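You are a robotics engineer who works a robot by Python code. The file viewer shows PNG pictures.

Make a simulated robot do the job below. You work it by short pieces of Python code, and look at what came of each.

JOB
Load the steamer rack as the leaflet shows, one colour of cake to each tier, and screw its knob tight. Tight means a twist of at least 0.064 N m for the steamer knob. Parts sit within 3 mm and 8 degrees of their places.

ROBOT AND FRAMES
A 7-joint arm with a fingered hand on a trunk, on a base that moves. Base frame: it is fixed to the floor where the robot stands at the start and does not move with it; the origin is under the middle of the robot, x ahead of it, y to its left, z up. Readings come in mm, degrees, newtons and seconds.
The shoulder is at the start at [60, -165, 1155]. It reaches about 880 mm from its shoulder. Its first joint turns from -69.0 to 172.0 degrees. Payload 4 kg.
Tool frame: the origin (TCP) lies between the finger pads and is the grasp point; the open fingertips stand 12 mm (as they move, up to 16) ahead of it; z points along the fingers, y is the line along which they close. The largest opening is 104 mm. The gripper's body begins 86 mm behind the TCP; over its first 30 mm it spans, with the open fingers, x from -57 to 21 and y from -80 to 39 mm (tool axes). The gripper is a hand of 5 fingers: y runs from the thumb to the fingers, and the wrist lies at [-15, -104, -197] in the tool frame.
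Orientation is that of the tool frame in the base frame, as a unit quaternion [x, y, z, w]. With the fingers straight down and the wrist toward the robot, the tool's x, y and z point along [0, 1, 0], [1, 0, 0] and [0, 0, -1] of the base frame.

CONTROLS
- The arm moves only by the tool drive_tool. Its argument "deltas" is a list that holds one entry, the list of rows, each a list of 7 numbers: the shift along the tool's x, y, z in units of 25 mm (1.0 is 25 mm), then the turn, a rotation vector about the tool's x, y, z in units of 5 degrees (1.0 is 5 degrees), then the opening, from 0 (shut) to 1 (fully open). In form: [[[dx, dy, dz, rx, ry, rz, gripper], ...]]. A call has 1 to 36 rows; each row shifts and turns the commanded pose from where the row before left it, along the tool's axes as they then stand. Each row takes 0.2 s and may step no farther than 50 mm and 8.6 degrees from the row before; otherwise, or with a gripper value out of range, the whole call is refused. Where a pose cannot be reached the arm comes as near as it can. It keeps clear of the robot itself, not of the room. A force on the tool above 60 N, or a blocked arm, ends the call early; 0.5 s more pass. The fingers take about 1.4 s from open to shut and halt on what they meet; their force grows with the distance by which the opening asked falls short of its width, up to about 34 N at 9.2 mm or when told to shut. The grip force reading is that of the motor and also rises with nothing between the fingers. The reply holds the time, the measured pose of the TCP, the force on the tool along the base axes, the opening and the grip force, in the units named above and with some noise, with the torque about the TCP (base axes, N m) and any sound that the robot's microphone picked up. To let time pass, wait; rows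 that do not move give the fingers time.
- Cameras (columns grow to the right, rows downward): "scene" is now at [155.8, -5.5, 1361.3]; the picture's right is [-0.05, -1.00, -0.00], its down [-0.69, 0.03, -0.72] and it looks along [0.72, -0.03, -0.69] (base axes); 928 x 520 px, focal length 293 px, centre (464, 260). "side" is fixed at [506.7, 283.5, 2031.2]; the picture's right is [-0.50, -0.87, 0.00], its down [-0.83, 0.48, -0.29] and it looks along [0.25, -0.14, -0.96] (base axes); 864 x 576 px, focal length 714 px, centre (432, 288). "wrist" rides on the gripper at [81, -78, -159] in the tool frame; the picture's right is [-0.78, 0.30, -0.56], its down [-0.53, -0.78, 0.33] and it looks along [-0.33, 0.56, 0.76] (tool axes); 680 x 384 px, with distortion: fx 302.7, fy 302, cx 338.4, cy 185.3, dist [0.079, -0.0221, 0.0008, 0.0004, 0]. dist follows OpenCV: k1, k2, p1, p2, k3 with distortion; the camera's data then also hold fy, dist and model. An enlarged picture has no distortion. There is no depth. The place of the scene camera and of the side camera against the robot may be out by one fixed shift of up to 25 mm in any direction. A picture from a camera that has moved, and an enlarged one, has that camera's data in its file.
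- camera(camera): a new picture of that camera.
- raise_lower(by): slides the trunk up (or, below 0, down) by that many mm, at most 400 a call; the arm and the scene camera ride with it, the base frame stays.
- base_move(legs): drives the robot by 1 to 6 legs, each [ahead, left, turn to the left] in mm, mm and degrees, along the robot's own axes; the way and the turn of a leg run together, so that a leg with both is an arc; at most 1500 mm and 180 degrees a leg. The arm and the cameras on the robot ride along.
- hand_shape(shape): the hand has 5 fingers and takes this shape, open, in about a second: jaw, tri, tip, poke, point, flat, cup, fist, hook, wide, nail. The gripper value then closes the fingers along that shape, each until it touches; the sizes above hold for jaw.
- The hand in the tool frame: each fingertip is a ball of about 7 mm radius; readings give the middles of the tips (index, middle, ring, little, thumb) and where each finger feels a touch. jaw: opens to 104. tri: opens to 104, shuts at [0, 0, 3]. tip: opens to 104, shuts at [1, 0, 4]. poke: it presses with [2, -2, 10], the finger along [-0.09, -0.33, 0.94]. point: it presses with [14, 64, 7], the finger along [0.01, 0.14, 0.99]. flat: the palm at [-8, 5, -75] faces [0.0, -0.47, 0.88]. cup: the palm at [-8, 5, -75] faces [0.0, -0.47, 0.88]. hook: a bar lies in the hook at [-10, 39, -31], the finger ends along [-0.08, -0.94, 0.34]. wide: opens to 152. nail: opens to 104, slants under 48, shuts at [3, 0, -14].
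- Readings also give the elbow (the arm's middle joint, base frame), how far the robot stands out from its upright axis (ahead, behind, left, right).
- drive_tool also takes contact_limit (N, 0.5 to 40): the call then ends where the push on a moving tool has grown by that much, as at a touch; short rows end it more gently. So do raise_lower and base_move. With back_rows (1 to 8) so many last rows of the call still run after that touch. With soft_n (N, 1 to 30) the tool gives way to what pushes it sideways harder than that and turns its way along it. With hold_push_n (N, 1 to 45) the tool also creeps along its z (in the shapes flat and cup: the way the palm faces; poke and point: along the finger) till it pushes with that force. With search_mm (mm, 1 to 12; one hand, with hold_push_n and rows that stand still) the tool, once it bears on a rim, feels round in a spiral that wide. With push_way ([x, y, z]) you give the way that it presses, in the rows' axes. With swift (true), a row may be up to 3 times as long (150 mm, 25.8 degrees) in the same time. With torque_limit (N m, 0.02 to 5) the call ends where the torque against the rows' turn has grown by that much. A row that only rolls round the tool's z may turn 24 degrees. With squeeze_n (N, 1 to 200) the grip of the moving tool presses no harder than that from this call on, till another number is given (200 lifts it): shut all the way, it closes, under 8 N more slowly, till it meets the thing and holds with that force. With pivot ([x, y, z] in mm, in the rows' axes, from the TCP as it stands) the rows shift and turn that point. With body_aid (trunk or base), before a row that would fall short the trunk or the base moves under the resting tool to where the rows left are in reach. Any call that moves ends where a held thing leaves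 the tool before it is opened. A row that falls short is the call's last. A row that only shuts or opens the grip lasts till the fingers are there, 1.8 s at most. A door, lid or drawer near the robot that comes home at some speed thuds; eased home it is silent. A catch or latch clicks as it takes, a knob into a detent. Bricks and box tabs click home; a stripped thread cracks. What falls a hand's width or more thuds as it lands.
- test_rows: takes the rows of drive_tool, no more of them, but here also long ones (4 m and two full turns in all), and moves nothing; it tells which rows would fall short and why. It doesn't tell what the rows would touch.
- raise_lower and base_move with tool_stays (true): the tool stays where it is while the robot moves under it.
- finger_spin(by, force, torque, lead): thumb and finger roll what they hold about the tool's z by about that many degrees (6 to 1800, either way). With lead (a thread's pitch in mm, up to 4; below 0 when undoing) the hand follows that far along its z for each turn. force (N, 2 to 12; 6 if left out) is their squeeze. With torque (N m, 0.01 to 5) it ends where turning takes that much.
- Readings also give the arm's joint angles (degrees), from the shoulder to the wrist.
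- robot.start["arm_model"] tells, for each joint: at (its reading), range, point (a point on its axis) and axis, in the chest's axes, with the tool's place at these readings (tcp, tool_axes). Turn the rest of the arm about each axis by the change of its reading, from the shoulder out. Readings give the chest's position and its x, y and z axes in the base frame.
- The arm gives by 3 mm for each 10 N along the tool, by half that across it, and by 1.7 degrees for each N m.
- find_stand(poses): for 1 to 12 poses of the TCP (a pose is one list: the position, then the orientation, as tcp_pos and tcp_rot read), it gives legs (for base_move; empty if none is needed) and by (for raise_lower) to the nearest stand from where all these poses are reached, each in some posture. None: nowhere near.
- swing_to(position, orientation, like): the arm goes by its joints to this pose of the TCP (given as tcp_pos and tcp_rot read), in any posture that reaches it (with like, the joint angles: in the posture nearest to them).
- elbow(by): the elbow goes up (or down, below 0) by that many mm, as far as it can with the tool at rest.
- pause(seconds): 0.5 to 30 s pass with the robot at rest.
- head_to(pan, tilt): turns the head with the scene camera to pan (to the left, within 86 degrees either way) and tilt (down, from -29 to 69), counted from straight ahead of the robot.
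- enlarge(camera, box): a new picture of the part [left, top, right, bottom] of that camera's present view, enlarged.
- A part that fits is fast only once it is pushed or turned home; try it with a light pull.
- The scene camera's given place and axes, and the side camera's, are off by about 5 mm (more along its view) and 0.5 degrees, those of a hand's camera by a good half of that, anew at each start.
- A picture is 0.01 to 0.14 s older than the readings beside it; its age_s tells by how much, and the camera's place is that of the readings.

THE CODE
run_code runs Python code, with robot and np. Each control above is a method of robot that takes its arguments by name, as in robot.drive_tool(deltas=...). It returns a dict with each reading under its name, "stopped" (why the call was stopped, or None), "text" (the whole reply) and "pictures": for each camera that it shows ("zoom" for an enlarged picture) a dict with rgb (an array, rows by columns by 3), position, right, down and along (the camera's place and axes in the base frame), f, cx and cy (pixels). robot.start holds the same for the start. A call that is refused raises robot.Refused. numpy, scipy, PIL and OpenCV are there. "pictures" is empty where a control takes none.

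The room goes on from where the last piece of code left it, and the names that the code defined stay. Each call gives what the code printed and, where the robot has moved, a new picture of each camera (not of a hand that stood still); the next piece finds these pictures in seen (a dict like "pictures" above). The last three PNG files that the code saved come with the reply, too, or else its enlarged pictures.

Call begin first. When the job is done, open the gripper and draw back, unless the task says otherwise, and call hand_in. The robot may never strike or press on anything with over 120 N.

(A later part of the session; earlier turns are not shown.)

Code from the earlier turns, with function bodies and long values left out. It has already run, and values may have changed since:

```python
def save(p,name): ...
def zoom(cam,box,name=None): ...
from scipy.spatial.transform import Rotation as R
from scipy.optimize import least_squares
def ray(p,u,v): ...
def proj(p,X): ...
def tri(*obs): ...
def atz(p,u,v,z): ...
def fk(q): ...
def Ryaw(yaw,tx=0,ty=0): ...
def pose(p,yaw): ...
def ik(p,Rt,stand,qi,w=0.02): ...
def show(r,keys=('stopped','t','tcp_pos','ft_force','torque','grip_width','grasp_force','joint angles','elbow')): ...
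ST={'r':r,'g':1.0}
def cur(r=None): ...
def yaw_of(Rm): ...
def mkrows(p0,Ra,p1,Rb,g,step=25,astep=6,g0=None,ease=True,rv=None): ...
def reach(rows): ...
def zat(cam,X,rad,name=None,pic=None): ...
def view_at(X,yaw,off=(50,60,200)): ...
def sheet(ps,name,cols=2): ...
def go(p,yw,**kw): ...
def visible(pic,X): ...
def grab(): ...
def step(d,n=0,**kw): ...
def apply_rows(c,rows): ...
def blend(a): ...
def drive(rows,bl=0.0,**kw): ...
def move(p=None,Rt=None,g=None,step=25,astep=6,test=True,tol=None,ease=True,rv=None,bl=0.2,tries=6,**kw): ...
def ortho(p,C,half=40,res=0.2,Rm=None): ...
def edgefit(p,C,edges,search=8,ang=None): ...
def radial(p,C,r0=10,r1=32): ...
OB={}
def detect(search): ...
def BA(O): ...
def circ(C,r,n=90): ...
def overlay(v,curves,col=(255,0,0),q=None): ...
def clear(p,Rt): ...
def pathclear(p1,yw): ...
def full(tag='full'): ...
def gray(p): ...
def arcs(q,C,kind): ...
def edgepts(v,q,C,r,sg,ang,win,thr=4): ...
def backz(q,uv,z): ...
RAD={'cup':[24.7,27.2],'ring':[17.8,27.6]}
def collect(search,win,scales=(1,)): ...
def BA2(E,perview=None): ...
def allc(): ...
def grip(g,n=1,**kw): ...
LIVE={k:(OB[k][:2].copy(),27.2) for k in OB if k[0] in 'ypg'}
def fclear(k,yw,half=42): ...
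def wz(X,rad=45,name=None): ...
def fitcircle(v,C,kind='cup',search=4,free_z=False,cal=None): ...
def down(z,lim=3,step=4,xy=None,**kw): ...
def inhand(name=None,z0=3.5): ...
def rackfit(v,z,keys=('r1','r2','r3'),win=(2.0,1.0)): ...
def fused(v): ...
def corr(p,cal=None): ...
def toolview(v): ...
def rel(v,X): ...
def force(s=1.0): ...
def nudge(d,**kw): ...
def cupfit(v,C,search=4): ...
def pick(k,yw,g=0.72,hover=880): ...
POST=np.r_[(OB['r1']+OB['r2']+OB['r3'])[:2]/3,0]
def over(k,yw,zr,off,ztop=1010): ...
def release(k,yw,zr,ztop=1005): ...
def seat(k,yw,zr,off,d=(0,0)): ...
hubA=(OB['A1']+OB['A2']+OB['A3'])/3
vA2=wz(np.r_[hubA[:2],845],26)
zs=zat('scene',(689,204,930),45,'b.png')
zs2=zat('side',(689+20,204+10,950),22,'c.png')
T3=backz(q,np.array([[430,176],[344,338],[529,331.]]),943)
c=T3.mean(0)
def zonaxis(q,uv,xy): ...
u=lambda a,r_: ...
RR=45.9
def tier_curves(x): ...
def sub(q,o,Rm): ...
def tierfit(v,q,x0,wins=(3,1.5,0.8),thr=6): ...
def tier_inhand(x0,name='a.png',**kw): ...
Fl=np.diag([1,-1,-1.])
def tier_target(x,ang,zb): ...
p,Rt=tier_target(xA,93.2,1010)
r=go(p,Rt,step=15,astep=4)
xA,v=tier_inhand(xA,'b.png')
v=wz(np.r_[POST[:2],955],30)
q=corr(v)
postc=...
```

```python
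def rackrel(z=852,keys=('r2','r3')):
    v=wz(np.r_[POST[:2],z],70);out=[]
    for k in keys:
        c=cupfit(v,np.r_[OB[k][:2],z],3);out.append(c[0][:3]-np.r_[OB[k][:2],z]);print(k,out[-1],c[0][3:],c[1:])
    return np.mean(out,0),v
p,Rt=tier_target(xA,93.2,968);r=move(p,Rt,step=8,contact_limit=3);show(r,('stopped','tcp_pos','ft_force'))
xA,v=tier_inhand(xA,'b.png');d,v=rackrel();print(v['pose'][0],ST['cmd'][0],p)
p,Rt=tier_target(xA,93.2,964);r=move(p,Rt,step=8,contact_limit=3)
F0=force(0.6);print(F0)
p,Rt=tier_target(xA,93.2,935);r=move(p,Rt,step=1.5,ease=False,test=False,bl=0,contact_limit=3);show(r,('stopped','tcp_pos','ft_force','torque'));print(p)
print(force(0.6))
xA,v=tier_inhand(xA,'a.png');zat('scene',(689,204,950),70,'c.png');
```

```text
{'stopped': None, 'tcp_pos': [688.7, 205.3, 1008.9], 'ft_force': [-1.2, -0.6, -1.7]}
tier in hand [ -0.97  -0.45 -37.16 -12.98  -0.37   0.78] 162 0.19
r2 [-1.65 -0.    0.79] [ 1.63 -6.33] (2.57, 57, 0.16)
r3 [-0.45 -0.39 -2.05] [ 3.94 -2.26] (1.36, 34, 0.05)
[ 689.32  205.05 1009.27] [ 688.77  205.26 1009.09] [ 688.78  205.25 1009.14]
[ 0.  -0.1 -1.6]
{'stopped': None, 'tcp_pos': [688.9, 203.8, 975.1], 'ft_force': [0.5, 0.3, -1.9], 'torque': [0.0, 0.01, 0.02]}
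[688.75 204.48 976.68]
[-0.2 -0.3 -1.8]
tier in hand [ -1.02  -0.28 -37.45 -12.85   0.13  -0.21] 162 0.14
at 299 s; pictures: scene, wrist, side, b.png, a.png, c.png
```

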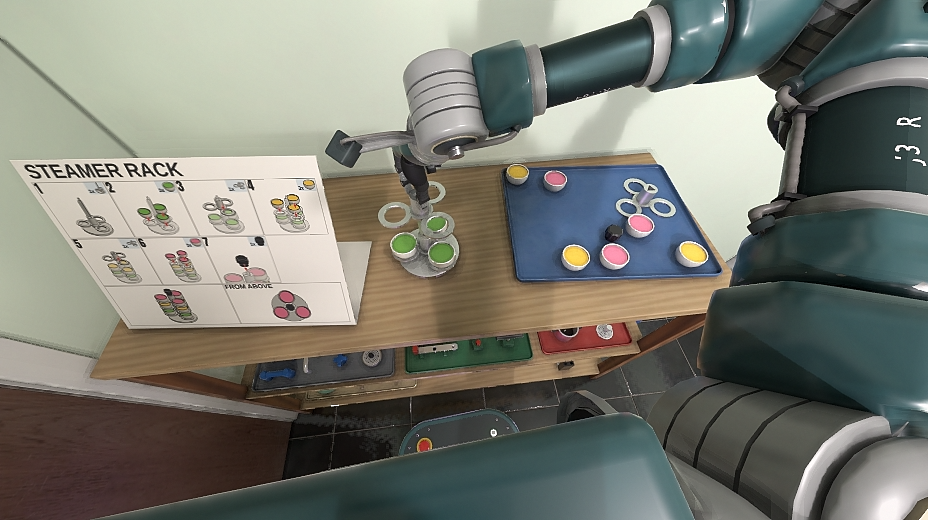

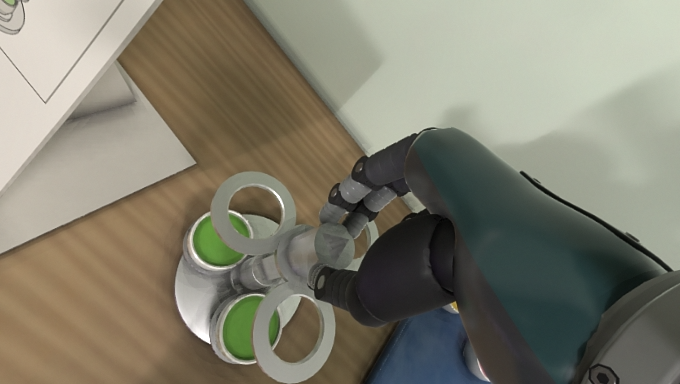

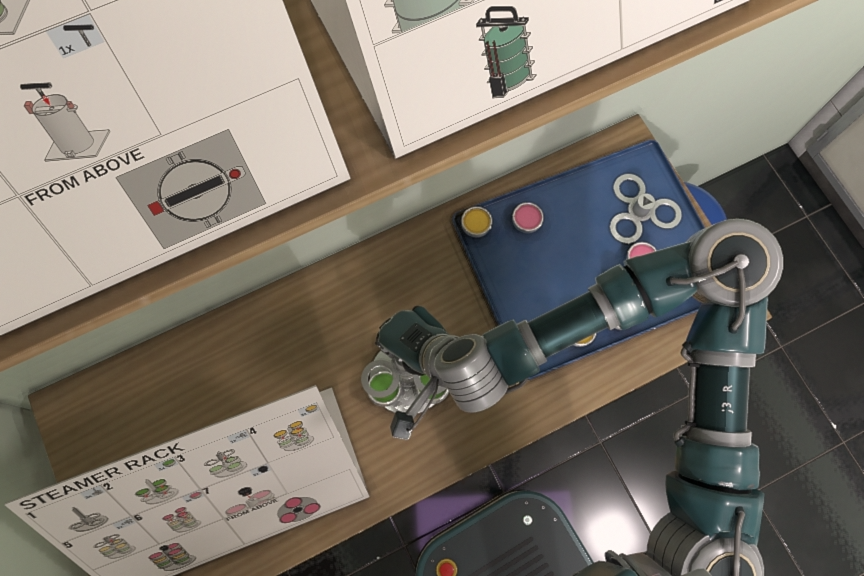

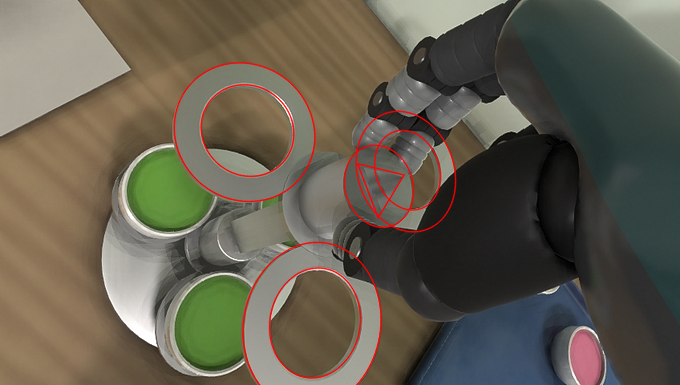

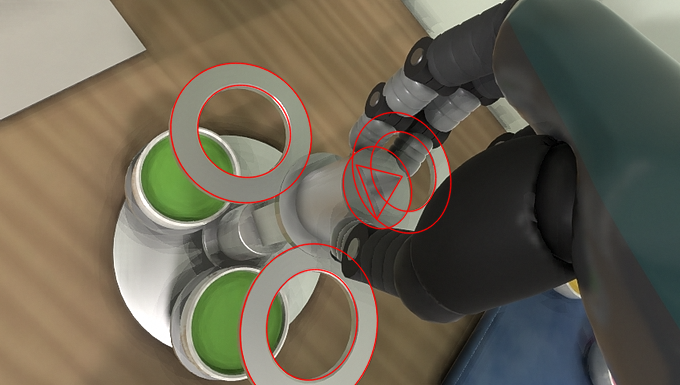

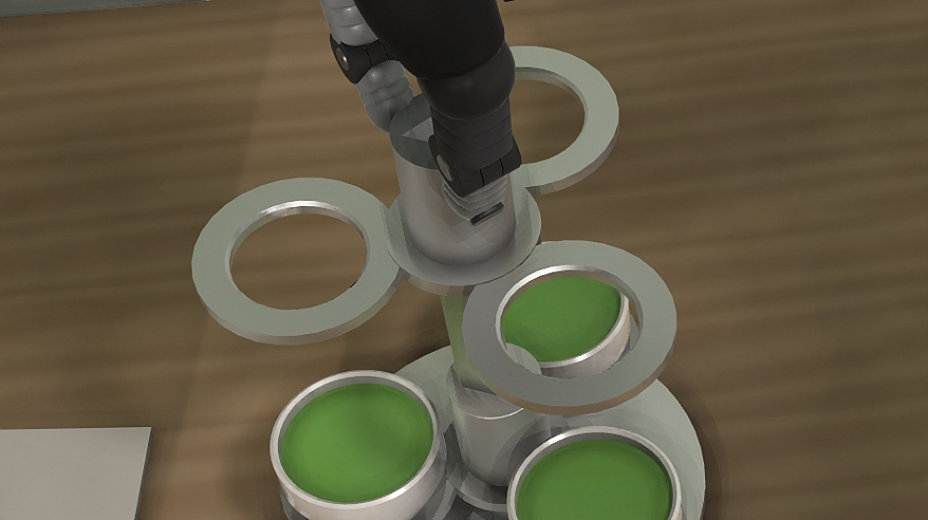

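```python
p,Rt=tier_target(xA,93.2,878);r=move(p,Rt,step=3,ease=False,test=False,bl=0,contact_limit=3.5);show(r,('stopped','tcp_pos','ft_force','torque'));print(p,force(0.6))
if not r['stopped']:
    p,Rt=tier_target(xA,93.2,864);r=move(p,Rt,step=1.2,ease=False,test=False,bl=0,contact_limit=3.5);show(r,('stopped','tcp_pos','ft_force','torque'));print(p,force(0.6))
print(ST['r']['text'])
xA,v=tier_inhand(xA,'a.png');zat('scene',(689,204,890),70,'c.png');
```

```text
{'stopped': None, 'tcp_pos': [688.9, 205.2, 919.2], 'ft_force': [1.1, 0.2, -1.5], 'torque': [-0.04, -0.02, -0.03]}
[688.42 205.1  919.95] [ 0.5  0.3 -1.1]
STOPPED stopped in row 12: the force on the tool changed by as much as was asked; the commanded pose now lies on the row's line, as far along as the tool got
{'stopped': "stopped in row 12: the force on the tool changed by as much as was asked; the commanded pose now lies on the row's line, as far along as the tool got", 'tcp_pos': [688.7, 206.3, 907.3], 'ft_force': [-0.6, 0.8, -1.8], 'torque': [-0.03, -0.02, -0.02]}
[688.42 205.1  905.95] [ 0.1 -0.8 -0.6]
t: 307.3
tcp_pos: [688.5, 206.3, 907.3]
tcp_rot: [0.6, 0.8, -0.001, 0.003]
ft_force: [0.1, -0.8, -0.6]
mean force: [0.11, -0.25, -0.49]
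torque: [0.02, -0.01, -0.01]
grip_width: 19.7
grasp_force: 11.3
shape: tri
fingertips: [[9.0, 16.2, 3.7], [-8.8, 16.8, 3.5], [-25.1, -5.7, -64.9], [-37.4, -5.4, -70.3], [-0.4, -21.1, 3.3]]
touch: [[6.6, 11.4, 3.9], [-6.9, 13.5, 4.5], -, -, [0.3, -15.7, 2.8]]
joint angles: [103.2, 34.4, -113.5, 125.0, -129.9, 64.5, -92.2]
elbow: [562.4, -137.7, 1211.1]
trunk travel left (down, up): [-648.0, 262.0]
robot x, y, heading: [214.3, 205.3, 0.3]
stands out: [532.0, 240.0, 240.0, 418.0]
chest position: [218.2, 202.5, 1153.0]
chest axes: [[1.0, 0.0018, -0.0027], [-0.0018, 1.0, 0.002], [0.0027, -0.002, 1.0]]
head pan, tilt: [-10.0, 58.0]
tier in hand [ -1.01   0.09 -36.88 -12.83   0.37  -0.56] 157 0.13
at 307 s; pictures: scene, wrist, side, a.png, c.png
```

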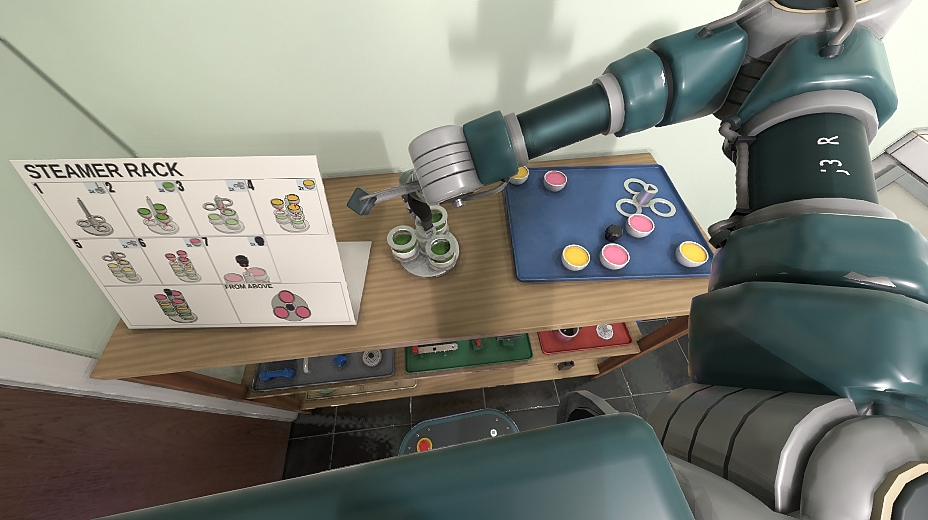

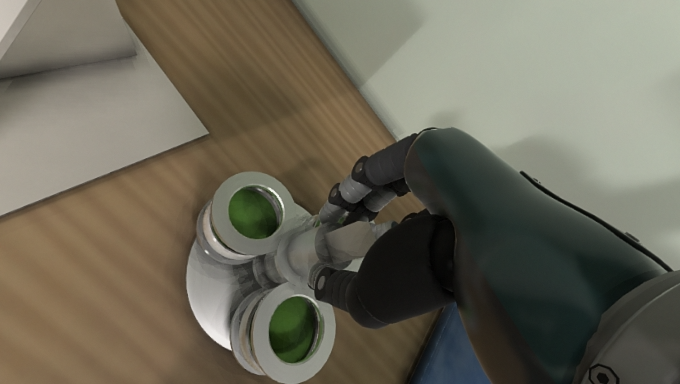

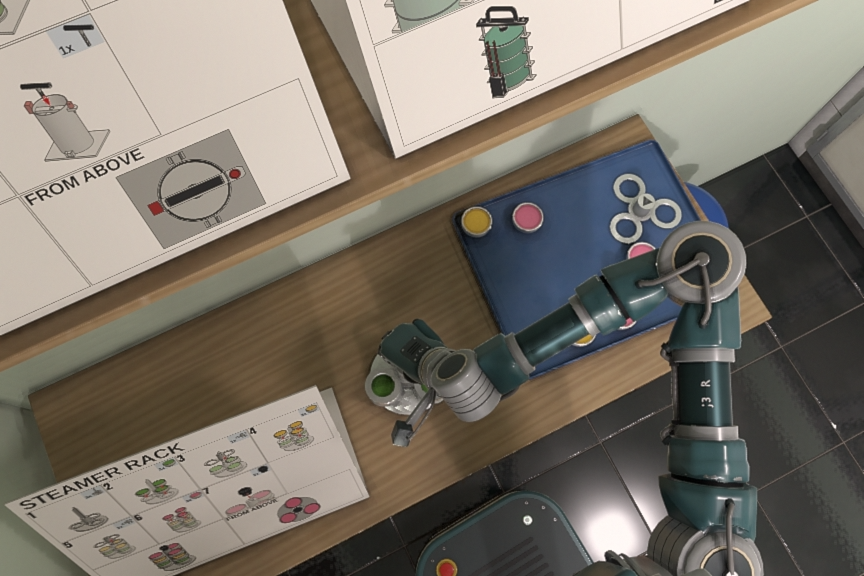

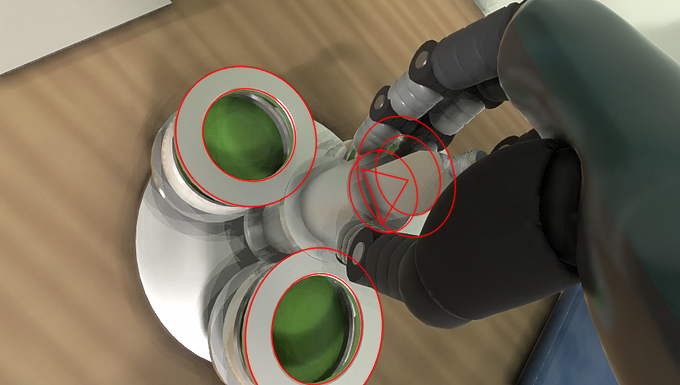

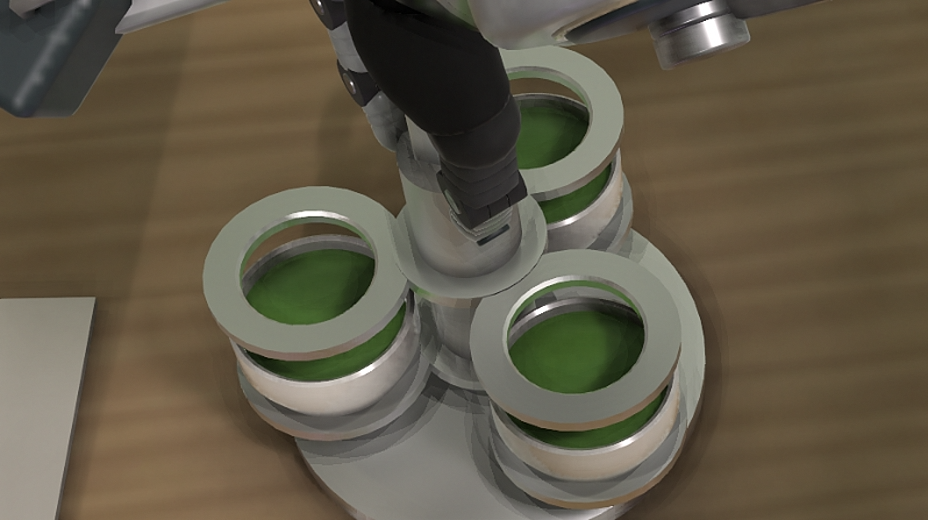

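```python
r=grip(0.3,2,squeeze_n=6);r=grip(0.55,3);show(r,('stopped','ft_force','grip_width'))
p,Rt=ST['cmd']
r=move(np.r_[POST[:2],1000],16,step=8,contact_limit=3);show(r,('stopped','tcp_pos'))
del LIVE['hubA']
r=go((690,130,1000),5)
v=wz(np.r_[POST[:2],870],90);q=corr(v)
x,n,e=tierfit(v,q,[*POST[:2],870.3,93.2,0,0]);print(x,n,e);save(overlay(v,tier_curves(x),q=q),'a.png')
for k in ('y1','y2','y3'):
    print(k,[(yw,fclear(k,yw),clear(OB[k],yw)[1]) for yw in range(-120,16,10)])
```

```text
{'stopped': None, 'ft_force': [-0.3, 0.3, 0.2], 'grip_width': 55.8}
{'stopped': None, 'tcp_pos': [689.2, 201.8, 999.3]}
[690.22 204.23 871.46  93.66   0.26  -0.04] 227 0.16
y1 [(-120, 15, -68), (-110, 15, -60), (-100, 14, -50), (-90, 16, -37), (-80, 20, -21), (-70, 26, -4), (-60, 32, 15), (-50, 39, 18), (-40, 47, 11), (-30, 54, 3), (-20, 62, -3), (-10, 56, -8), (0, 48, -11), (10, 41, -12)]
y2 [(-120, 3, 190), (-110, 1, 197), (-100, 3, 208), (-90, 2, 221), (-80, 2, 236), (-70, 5, 254), (-60, 10, 272), (-50, 16, 276), (-40, 23, 268), (-30, 31, 260), (-20, 38, 254), (-10, 45, 249), (0, 49, 246), (10, 42, 245)]
y3 [(-120, 39, 209), (-110, 44, 216), (-100, 50, 227), (-90, 56, 240), (-80, 64, 256), (-70, 71, 273), (-60, 78, 292), (-50, 73, 295), (-40, 66, 287), (-30, 58, 279), (-20, 51, 273), (-10, 45, 268), (0, 39, 265), (10, 35, 264)]
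at 317 s; pictures: scene, wrist, side, a.png
```

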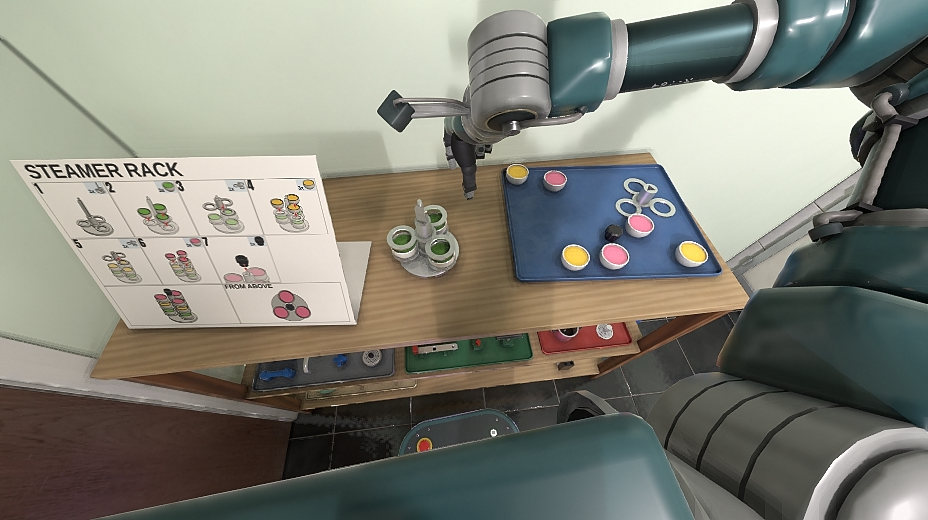

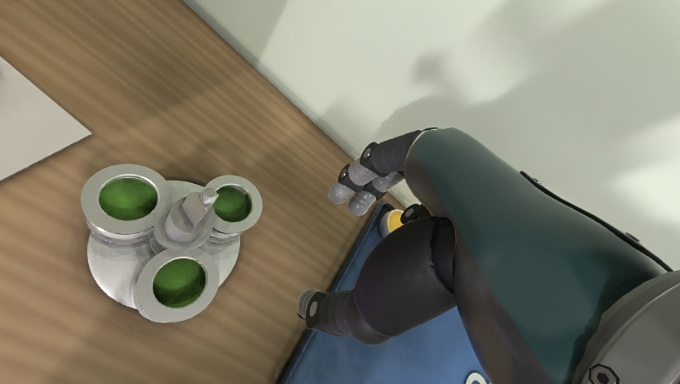

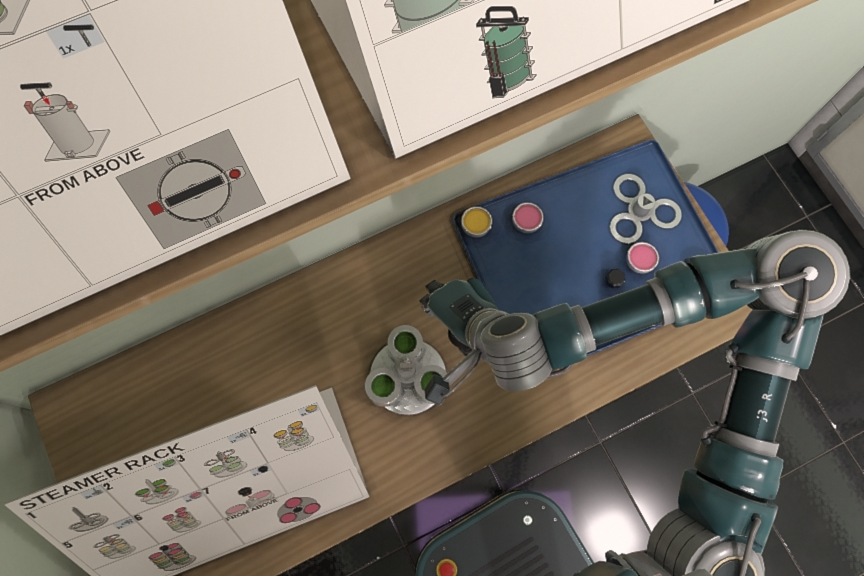

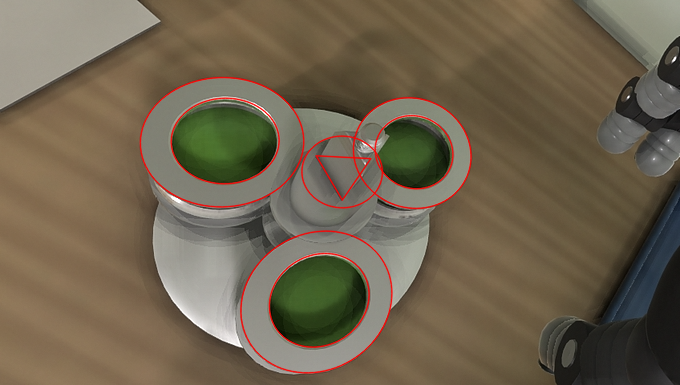

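```python
def pick(k,yw,g=0.72):
    C=OB[k]
    r=go(np.r_[C[:2],900],yw,g=g);r=move(np.r_[C[:2],870],yw,step=12)
    v=wz(C);c=cupfit(v,C);print(k,'seen',c,'planned',C,'w',r['grip_width'])
    assert np.linalg.norm(c[0][:2]-C[:2])<3.5 and r['grip_width']>66 and c[1]>1.5 and c[2]>45
    xy=(c[0][:2]+C[:2])/2
    r=move(np.r_[xy,850],yw,step=8)
    r=down(832,3.5);show(r,('tcp_pos','ft_force'))
    assert not r['stopped']
    r=grip(0.0,1,squeeze_n=6);r=grip(0.0,3);print(r['grip_width'],r['grasp_force'],r.get('touch'))
    assert 44<r['grip_width']<54
    r=move(np.r_[xy,890],yw,step=8);del LIVE[k]
    return inhand()
Z2=870.6
r=go((660,-40,960),-45)
off=pick('y2',-45)
r=go((650,40,1010),-45,step=20)
off=over('r3',-45,Z2,off)
v=wz((690,204,Z2),85);d=rackfit(v,Z2);print(d)
assert np.linalg.norm(d[0])<3
seat('r3',-45,Z2,off,d[0]/2);release('r3',-45,Z2)
```

```text
y2 seen (array([607.22, -89.31, 834.26,  -0.09,  -0.37]), 3.8, 75, 0.02) planned [607.55 -89.06 834.64] w 77.3
{'tcp_pos': [606.9, -88.7, 831.9], 'ft_force': [0.1, -0.2, -0.8]}
46.0 5.9 [[8.6, 22.4, 4.0], [-7.0, 22.7, 3.6], None, None, [1.5, -30.2, 3.6]]
in hand [ 0.56 -1.96 -2.22] tilt [-0.12 -0.4 ] score 2.06 61 0.04
in hand [ 0.86 -2.91 -2.1 ] tilt [0.89 0.35] score 2.1 68 0.07
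{'stopped': None, 'tcp_pos': [649.9, 174.5, 936.7], 'ft_force': [0.1, 0.6, 0.0], 'joint angles': [111.8, 18.6, -114.9, 123.2, -102.5, 95.4, -32.8], 'elbow': [582.5, -53.6, 1269.6]}
(array([ 0.29, -0.87]), 189, 0.28)
in hand [ 0.72 -2.62 -2.69] tilt [-0.58 -0.28] score 2.2 64 0.03
STOPPED stopped in row 10: the force on the tool changed by as much as was asked; the commanded pose now lies on the row's line, as far along as the tool got
zt 890.0 at [652.3 176.8 891. ] [-0.9 -0.4  0.2]
{'stopped': None, 'ft_force': [-1.1, 1.0, -0.1], 'grip_width': 73.1}
seated (array([651.58, 179.18, 894.05,  -0.11,  -0.12]), 2.78, 78, 0.02) vs [650.67 178.82] 892.4
at 353 s; pictures: scene, wrist, side, a.png
```

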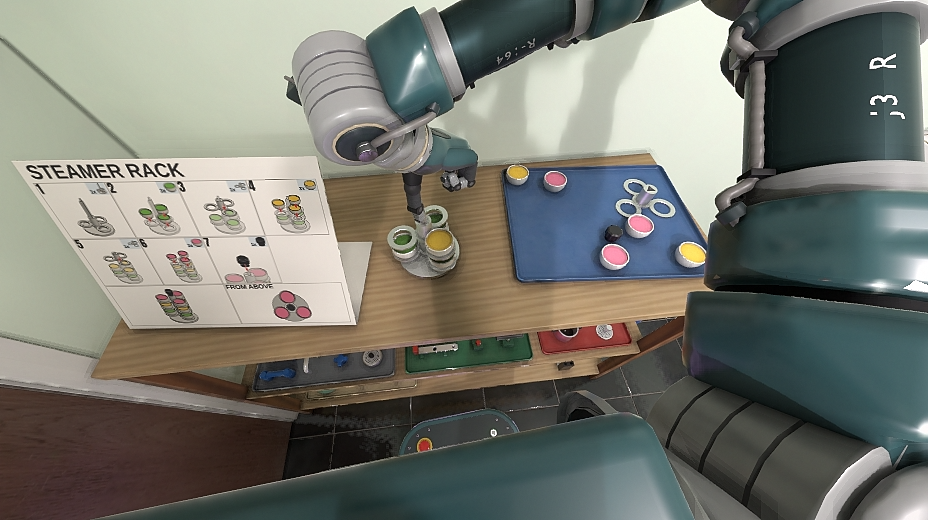

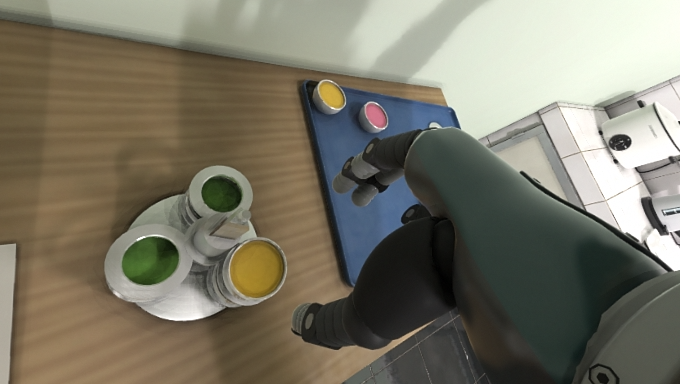

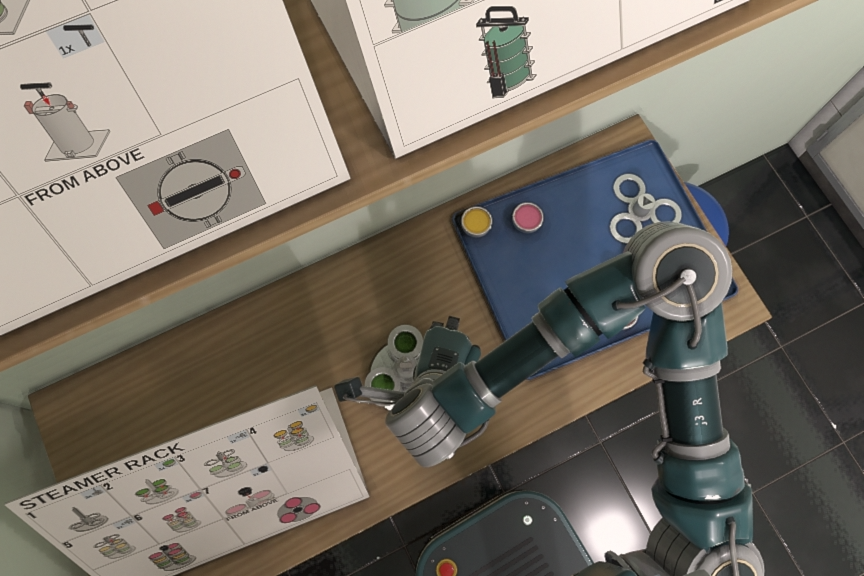

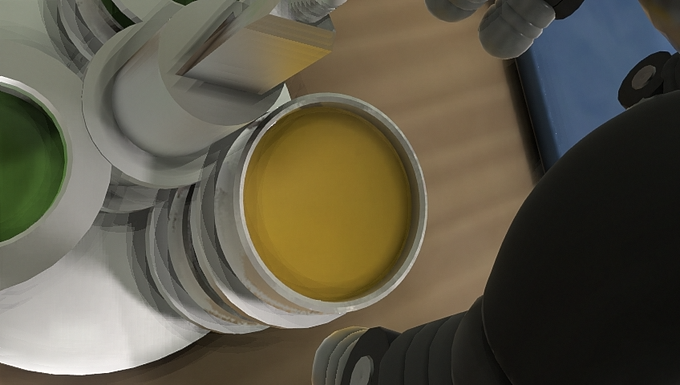

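```python
Z2=871.2
r=go((650,40,1005),-50)
r=go((610,-260,950),-65)
off=pick('y3',-65)
r=go((630,-170,970),-110,step=20,astep=5)
r=go((660,0,1010),-185,step=20,astep=5)
off=over('r2',-185,Z2,off)
v=wz((690,204,Z2),85);d=rackfit(v,Z2,('r1','r2'));print(d)
assert np.linalg.norm(d[0])<3
seat('r2',-185,Z2,off,d[0]/2);release('r2',-185,Z2)
```

```text
y3 seen (array([ 573.77, -327.08,  833.78,   -0.12,   -0.15]), 3.81, 78, 0.02) planned [ 574.14 -326.31  834.64] w 75.0
{'tcp_pos': [573.4, -327.0, 832.0], 'ft_force': [0.2, 0.5, -0.1]}
47.5 6.5 [[7.3, 24.9, 4.2], [-6.7, 25.5, 3.5], None, None, [-0.5, -27.5, 3.0]]
in hand [ 0.04 -0.31 -2.12] tilt [-0.12  0.15] score 2.31 71 0.05
in hand [ 0.61 -0.2  -2.09] tilt [-0.36 -0.55] score 1.94 60 0.05
{'stopped': None, 'tcp_pos': [684.8, 252.9, 935.6], 'ft_force': [-0.5, -0.2, -0.8], 'joint angles': [102.5, 8.2, -115.4, 72.1, -37.9, 90.8, 58.0], 'elbow': [613.1, 9.2, 1225.9]}
(array([-0.25,  2.13]), 114, 0.26)
in hand [ 0.3  -0.03 -2.08] tilt [ 0.2  -0.21] score 2.14 58 0.02
STOPPED stopped in row 10: the force on the tool changed by as much as was asked; the commanded pose now lies on the row's line, as far along as the tool got
zt 890.9 at [686.8 249.9 892.7] [-0.5  1.4  0.4]
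   [685.2 250.6 891.2] [0.4 0.7 1. ]
{'stopped': None, 'ft_force': [0.0, 0.4, -0.5], 'grip_width': 74.2}
seated (array([686.27, 250.85, 894.57,   0.03,   0.12]), 3.05, 78, 0.02) vs [686.52 250.01] 893.0
at 399 s; pictures: scene, wrist, side, a.png
```

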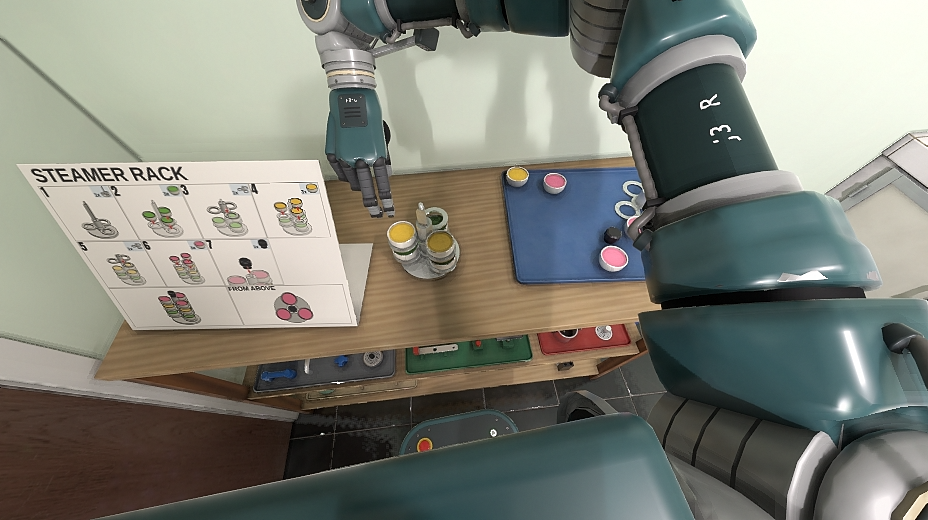

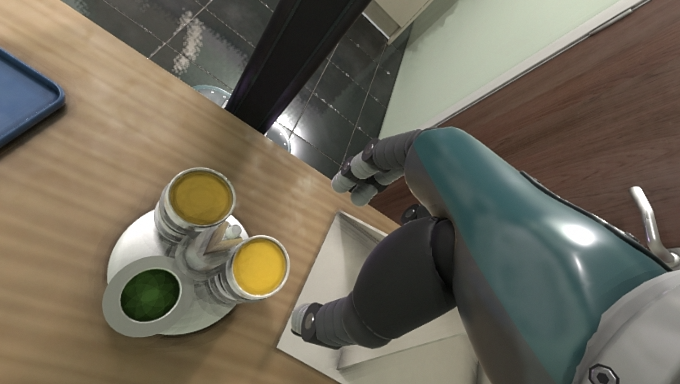

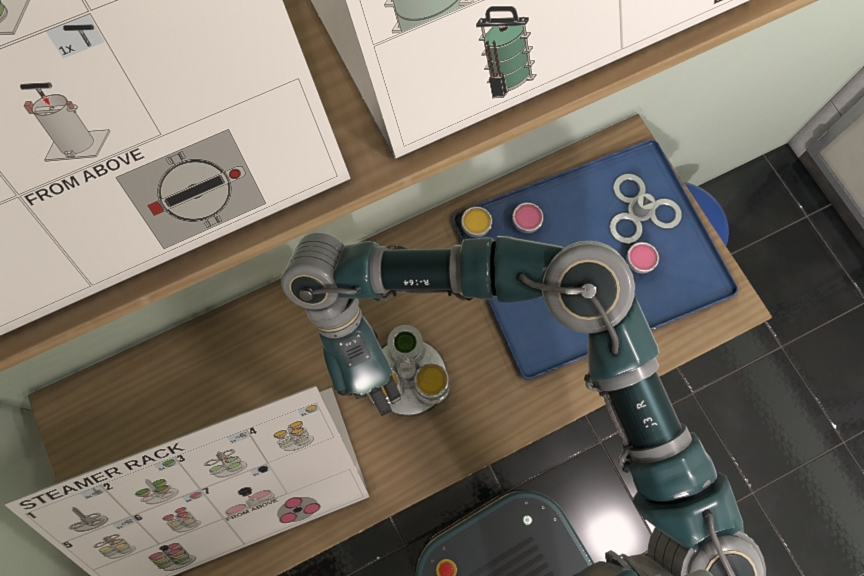

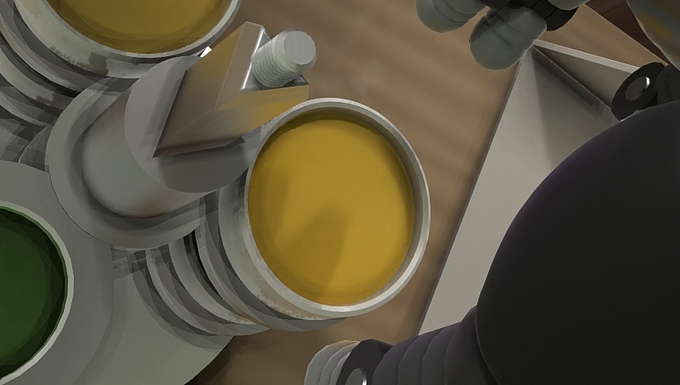

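```python
Z2=872.0
r=go((660,20,1010),-185)
r=go((700,-40,1000),-100)
r=go((780,-40,960),-52)
off=pick('y1',-52)
r=go((790,-10,980),-25,step=20,astep=5)
r=go((740,80,1010),15,step=20,astep=5)
off=over('r1',48,Z2,off)
v=wz((690,204,Z2),85);d=rackfit(v,Z2,('r1',));print(d)
assert np.linalg.norm(d[0])<3
seat('r1',48,Z2,off,d[0]/3);release('r1',48,Z2)
r=go((720,60,1010),0)
r=go((720,-100,970),-50)
zat('scene',(689,204,900),100,'b.png');
```

```text
y1 seen (array([866.91, -39.22, 833.66,  -0.05,  -0.15]), 3.78, 78, 0.01) planned [867.84 -38.99 834.64] w 76.4
{'tcp_pos': [866.9, -38.9, 832.3], 'ft_force': [0.4, 1.2, -0.5]}
47.4 5.7 [[7.4, 24.1, 4.4], [-7.3, 24.4, 3.7], None, None, [-0.2, -28.7, 3.4]]
in hand [ 0.54 -1.06 -2.29] tilt [-0.62 -0.49] score 2.12 65 0.03
in hand [ 0.73 -1.63 -1.53] tilt [1.51 0.07] score 2.33 67 0.2
{'stopped': None, 'tcp_pos': [732.2, 183.2, 935.3], 'ft_force': [-0.9, -0.5, -1.4], 'joint angles': [108.6, 41.9, -116.9, 112.5, -100.4, 37.7, -150.9], 'elbow': [530.7, -174.9, 1232.1]}
(array([0.46, 0.46]), 53, 0.24)
in hand [ 0.12 -1.45 -1.67] tilt [0.19 0.14] score 2.17 64 0.08
STOPPED stopped in row 10: the force on the tool changed by as much as was asked; the commanded pose now lies on the row's line, as far along as the tool got
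zt 892.2 at [731.8 184.  892.3] [0.8 0.3 0.6]
{'stopped': None, 'ft_force': [0.6, -0.9, -0.4], 'grip_width': 74.1}
seated (array([730.6 , 183.92, 893.8 ,   0.41,  -0.22]), 2.82, 73, 0.03) vs [730.07 183.44] 893.8
at 451 s; pictures: scene, wrist, side, a.png, b.png
```

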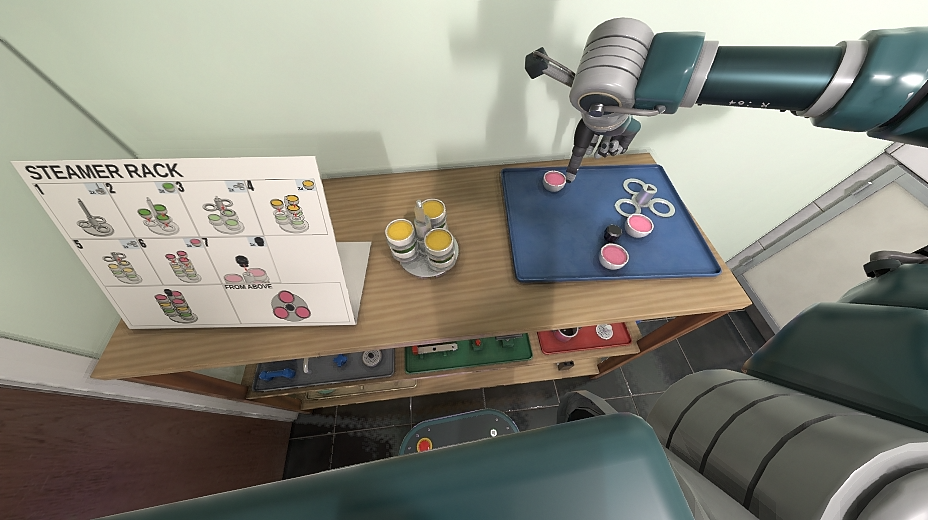

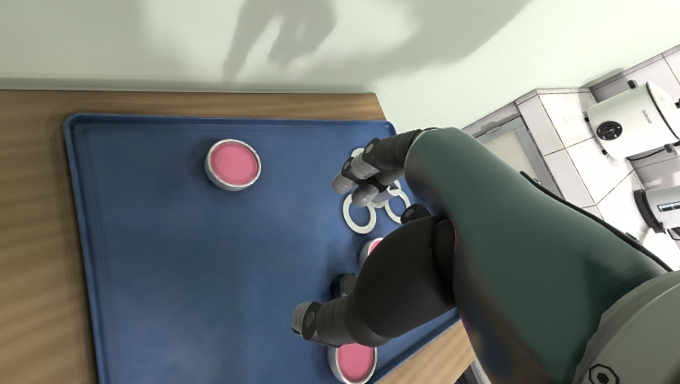

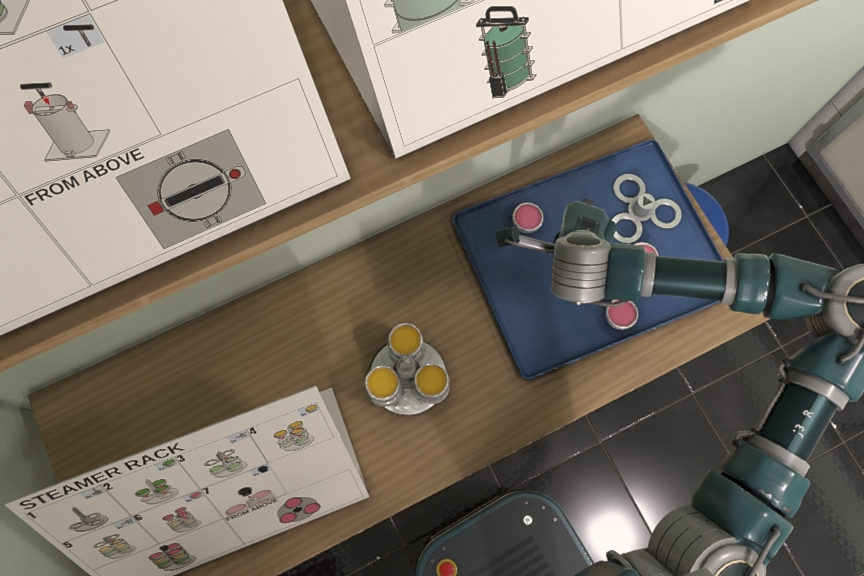

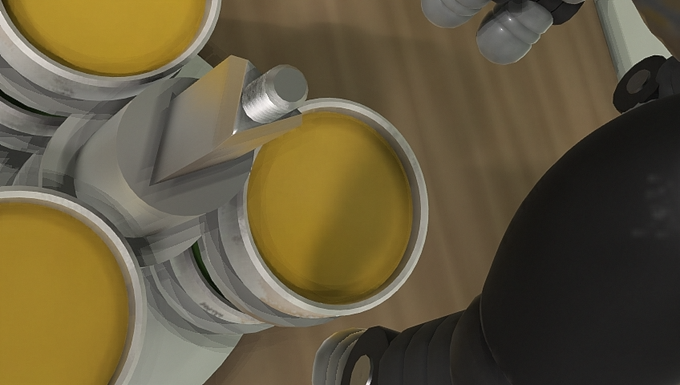

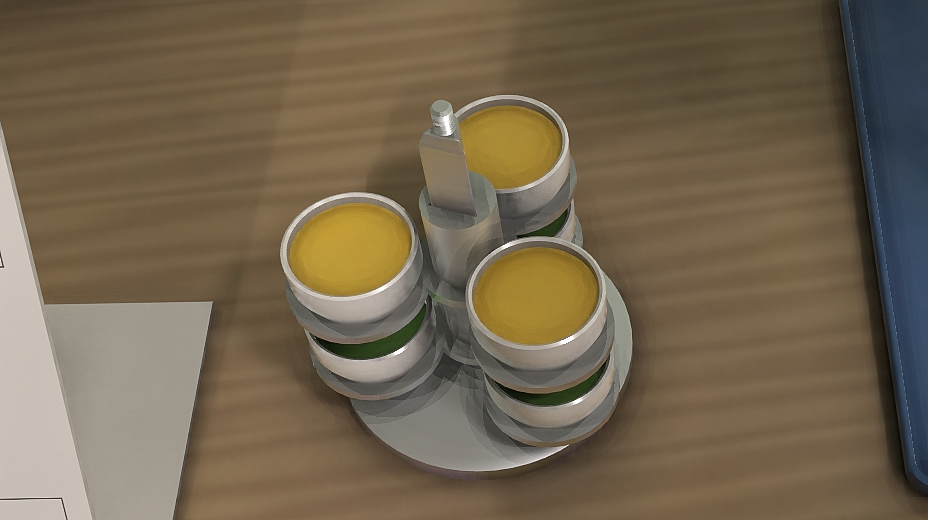

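```python
hubB=(OB['B1']+OB['B2']+OB['B3'])/3;aB=np.degrees(np.arctan2(*(OB['B3']-hubB)[[1,0]]));print(hubB,aB)
r=go(np.r_[hubB[:2],920],-85,g=0.5)
r=go(np.r_[hubB[:2],880],-85,step=10);show(r)
v=wz(np.r_[hubB[:2],830],80);q=corr(v)
xB0,n,e=tierfit(v,q,[*hubB[:2],809.8,aB,0,0]);print(xB0,n,e)
save(overlay(v,tier_curves(xB0),q=q),'a.png')
v2=wz(np.r_[hubB[:2],850],26);save(overlay(v2,tier_curves(xB0)[-2:]),'b.png')
```

```text
[ 743.57 -317.06  809.81] -9.466444920931641
{'stopped': None, 't': 456.3, 'tcp_pos': [742.8, -316.4, 880.2], 'ft_force': [0.6, -0.7, -0.3], 'torque': [0.0, 0.03, 0.01], 'grip_width': 51.9, 'grasp_force': 0.0, 'joint angles': [104.9, 68.0, -123.2, 85.5, -119.7, 80.6, -70.9], 'elbow': [418.9, -269.7, 1178.6]}
[ 744.34 -317.3   809.53   -9.19   -0.42    0.14] 238 0.16
at 456 s; pictures: scene, wrist, side, a.png, b.png
```

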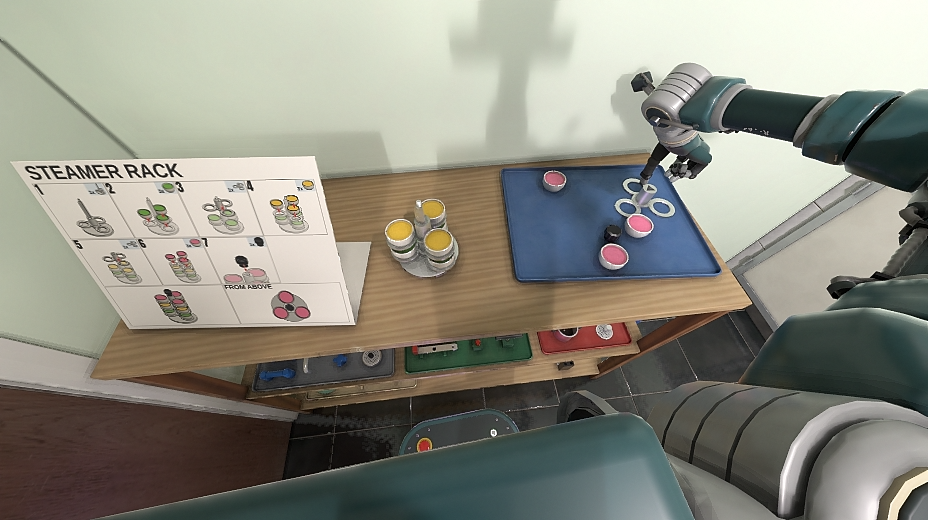

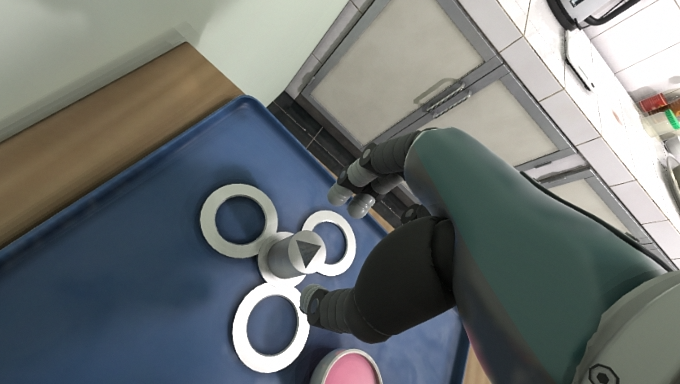

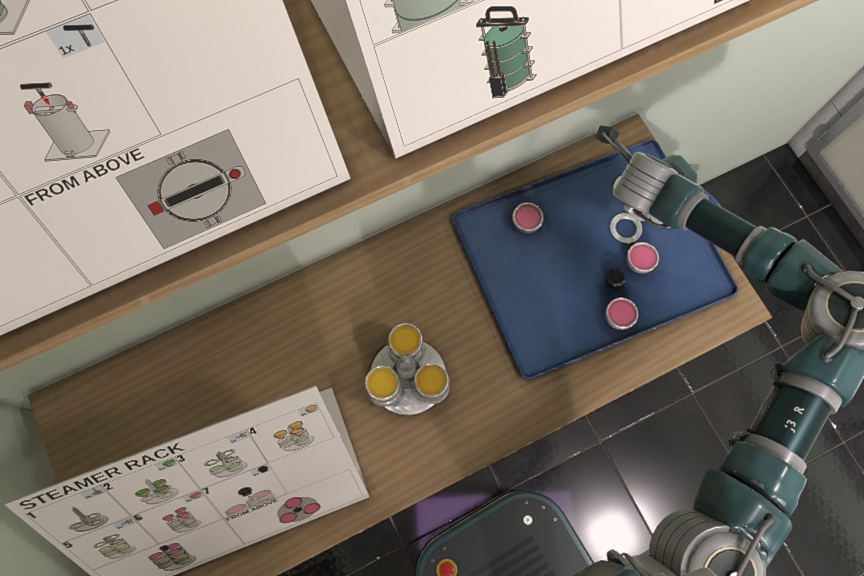

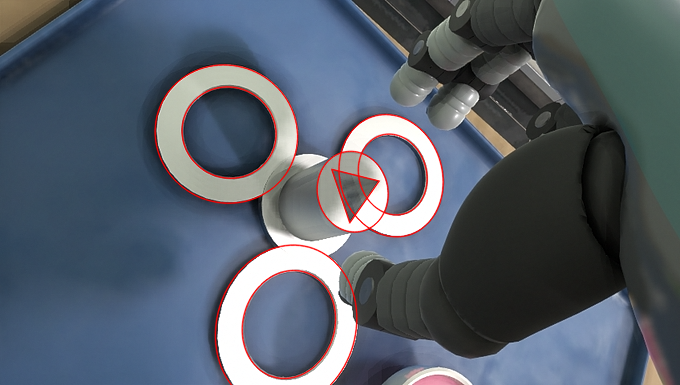

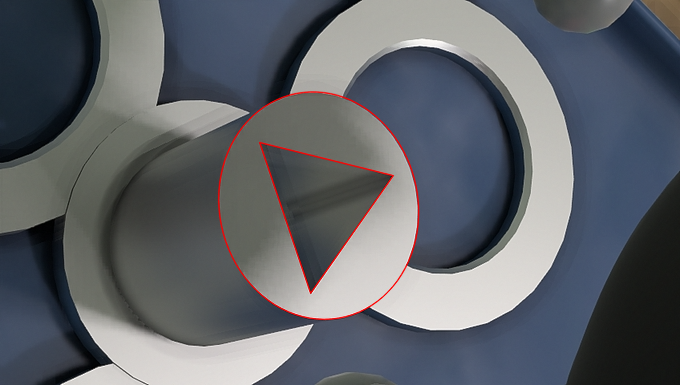

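```python
hb=(hubB[:2]+xB0[:2])/2
r=move(np.r_[hb,862],-85,step=8)
r=down(846,3);show(r,('stopped','tcp_pos','ft_force'))
r=grip(0.0,1,squeeze_n=7);r=grip(0.0,2);r=grip(0.0,3,squeeze_n=12);print(r['grip_width'],r['grasp_force'],r.get('touch'),r['ft_force'])
r=move(np.r_[hb,905],-85,step=6);show(r,('stopped','tcp_pos','ft_force'))
xB,v=tier_inhand([0,0,-37,-9.3-5,0,0]);del LIVE['hubB']
r=go((730,-150,980),-50,step=20,astep=5)
r=go((710,60,1050),5,step=20,astep=5)
xB,v=tier_inhand(xB)
p,Rt=tier_target(xB,93.2,1010);print(p,yaw_of(Rt),clear(p,Rt))
r=go(p,Rt,step=15,astep=4);show(r)
xB,v=tier_inhand(xB,'b.png')
v=wz(np.r_[POST[:2],955],30);save(overlay(v,postc),'c.png')
```

```text
{'stopped': None, 'tcp_pos': [743.5, -317.5, 846.6], 'ft_force': [0.3, 0.0, 0.2]}
21.4 12.1 [[8.1, 11.3, 4.9], [-7.1, 11.9, 3.3], None, None, [1.0, -16.2, 3.1]] [-0.8, -0.3, -0.9]
{'stopped': None, 'tcp_pos': [743.4, -315.7, 905.3], 'ft_force': [0.4, 0.0, -0.7]}
tier in hand [  0.     0.08 -37.93 -13.56   0.18   0.5 ] 193 0.19
tier in hand [  0.46   0.09 -37.1  -13.4    0.18  -0.88] 168 0.13
[ 689.03  204.19 1051.6 ] 16.596708477576822 (111, 182, 191)
{'stopped': None, 't': 477.1, 'tcp_pos': [688.3, 203.6, 1051.4], 'ft_force': [0.5, 0.4, -1.6], 'torque': [0.0, 0.03, 0.02], 'grip_width': 21.9, 'grasp_force': 12.0, 'joint angles': [119.2, 36.8, -103.7, 123.3, -104.7, 69.2, -104.9], 'elbow': [526.4, -148.4, 1290.0]}
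tier in hand [  0.56   0.1  -37.12 -13.34   0.12  -1.01] 164 0.14
at 477 s; pictures: scene, wrist, side, a.png, b.png, c.png
```

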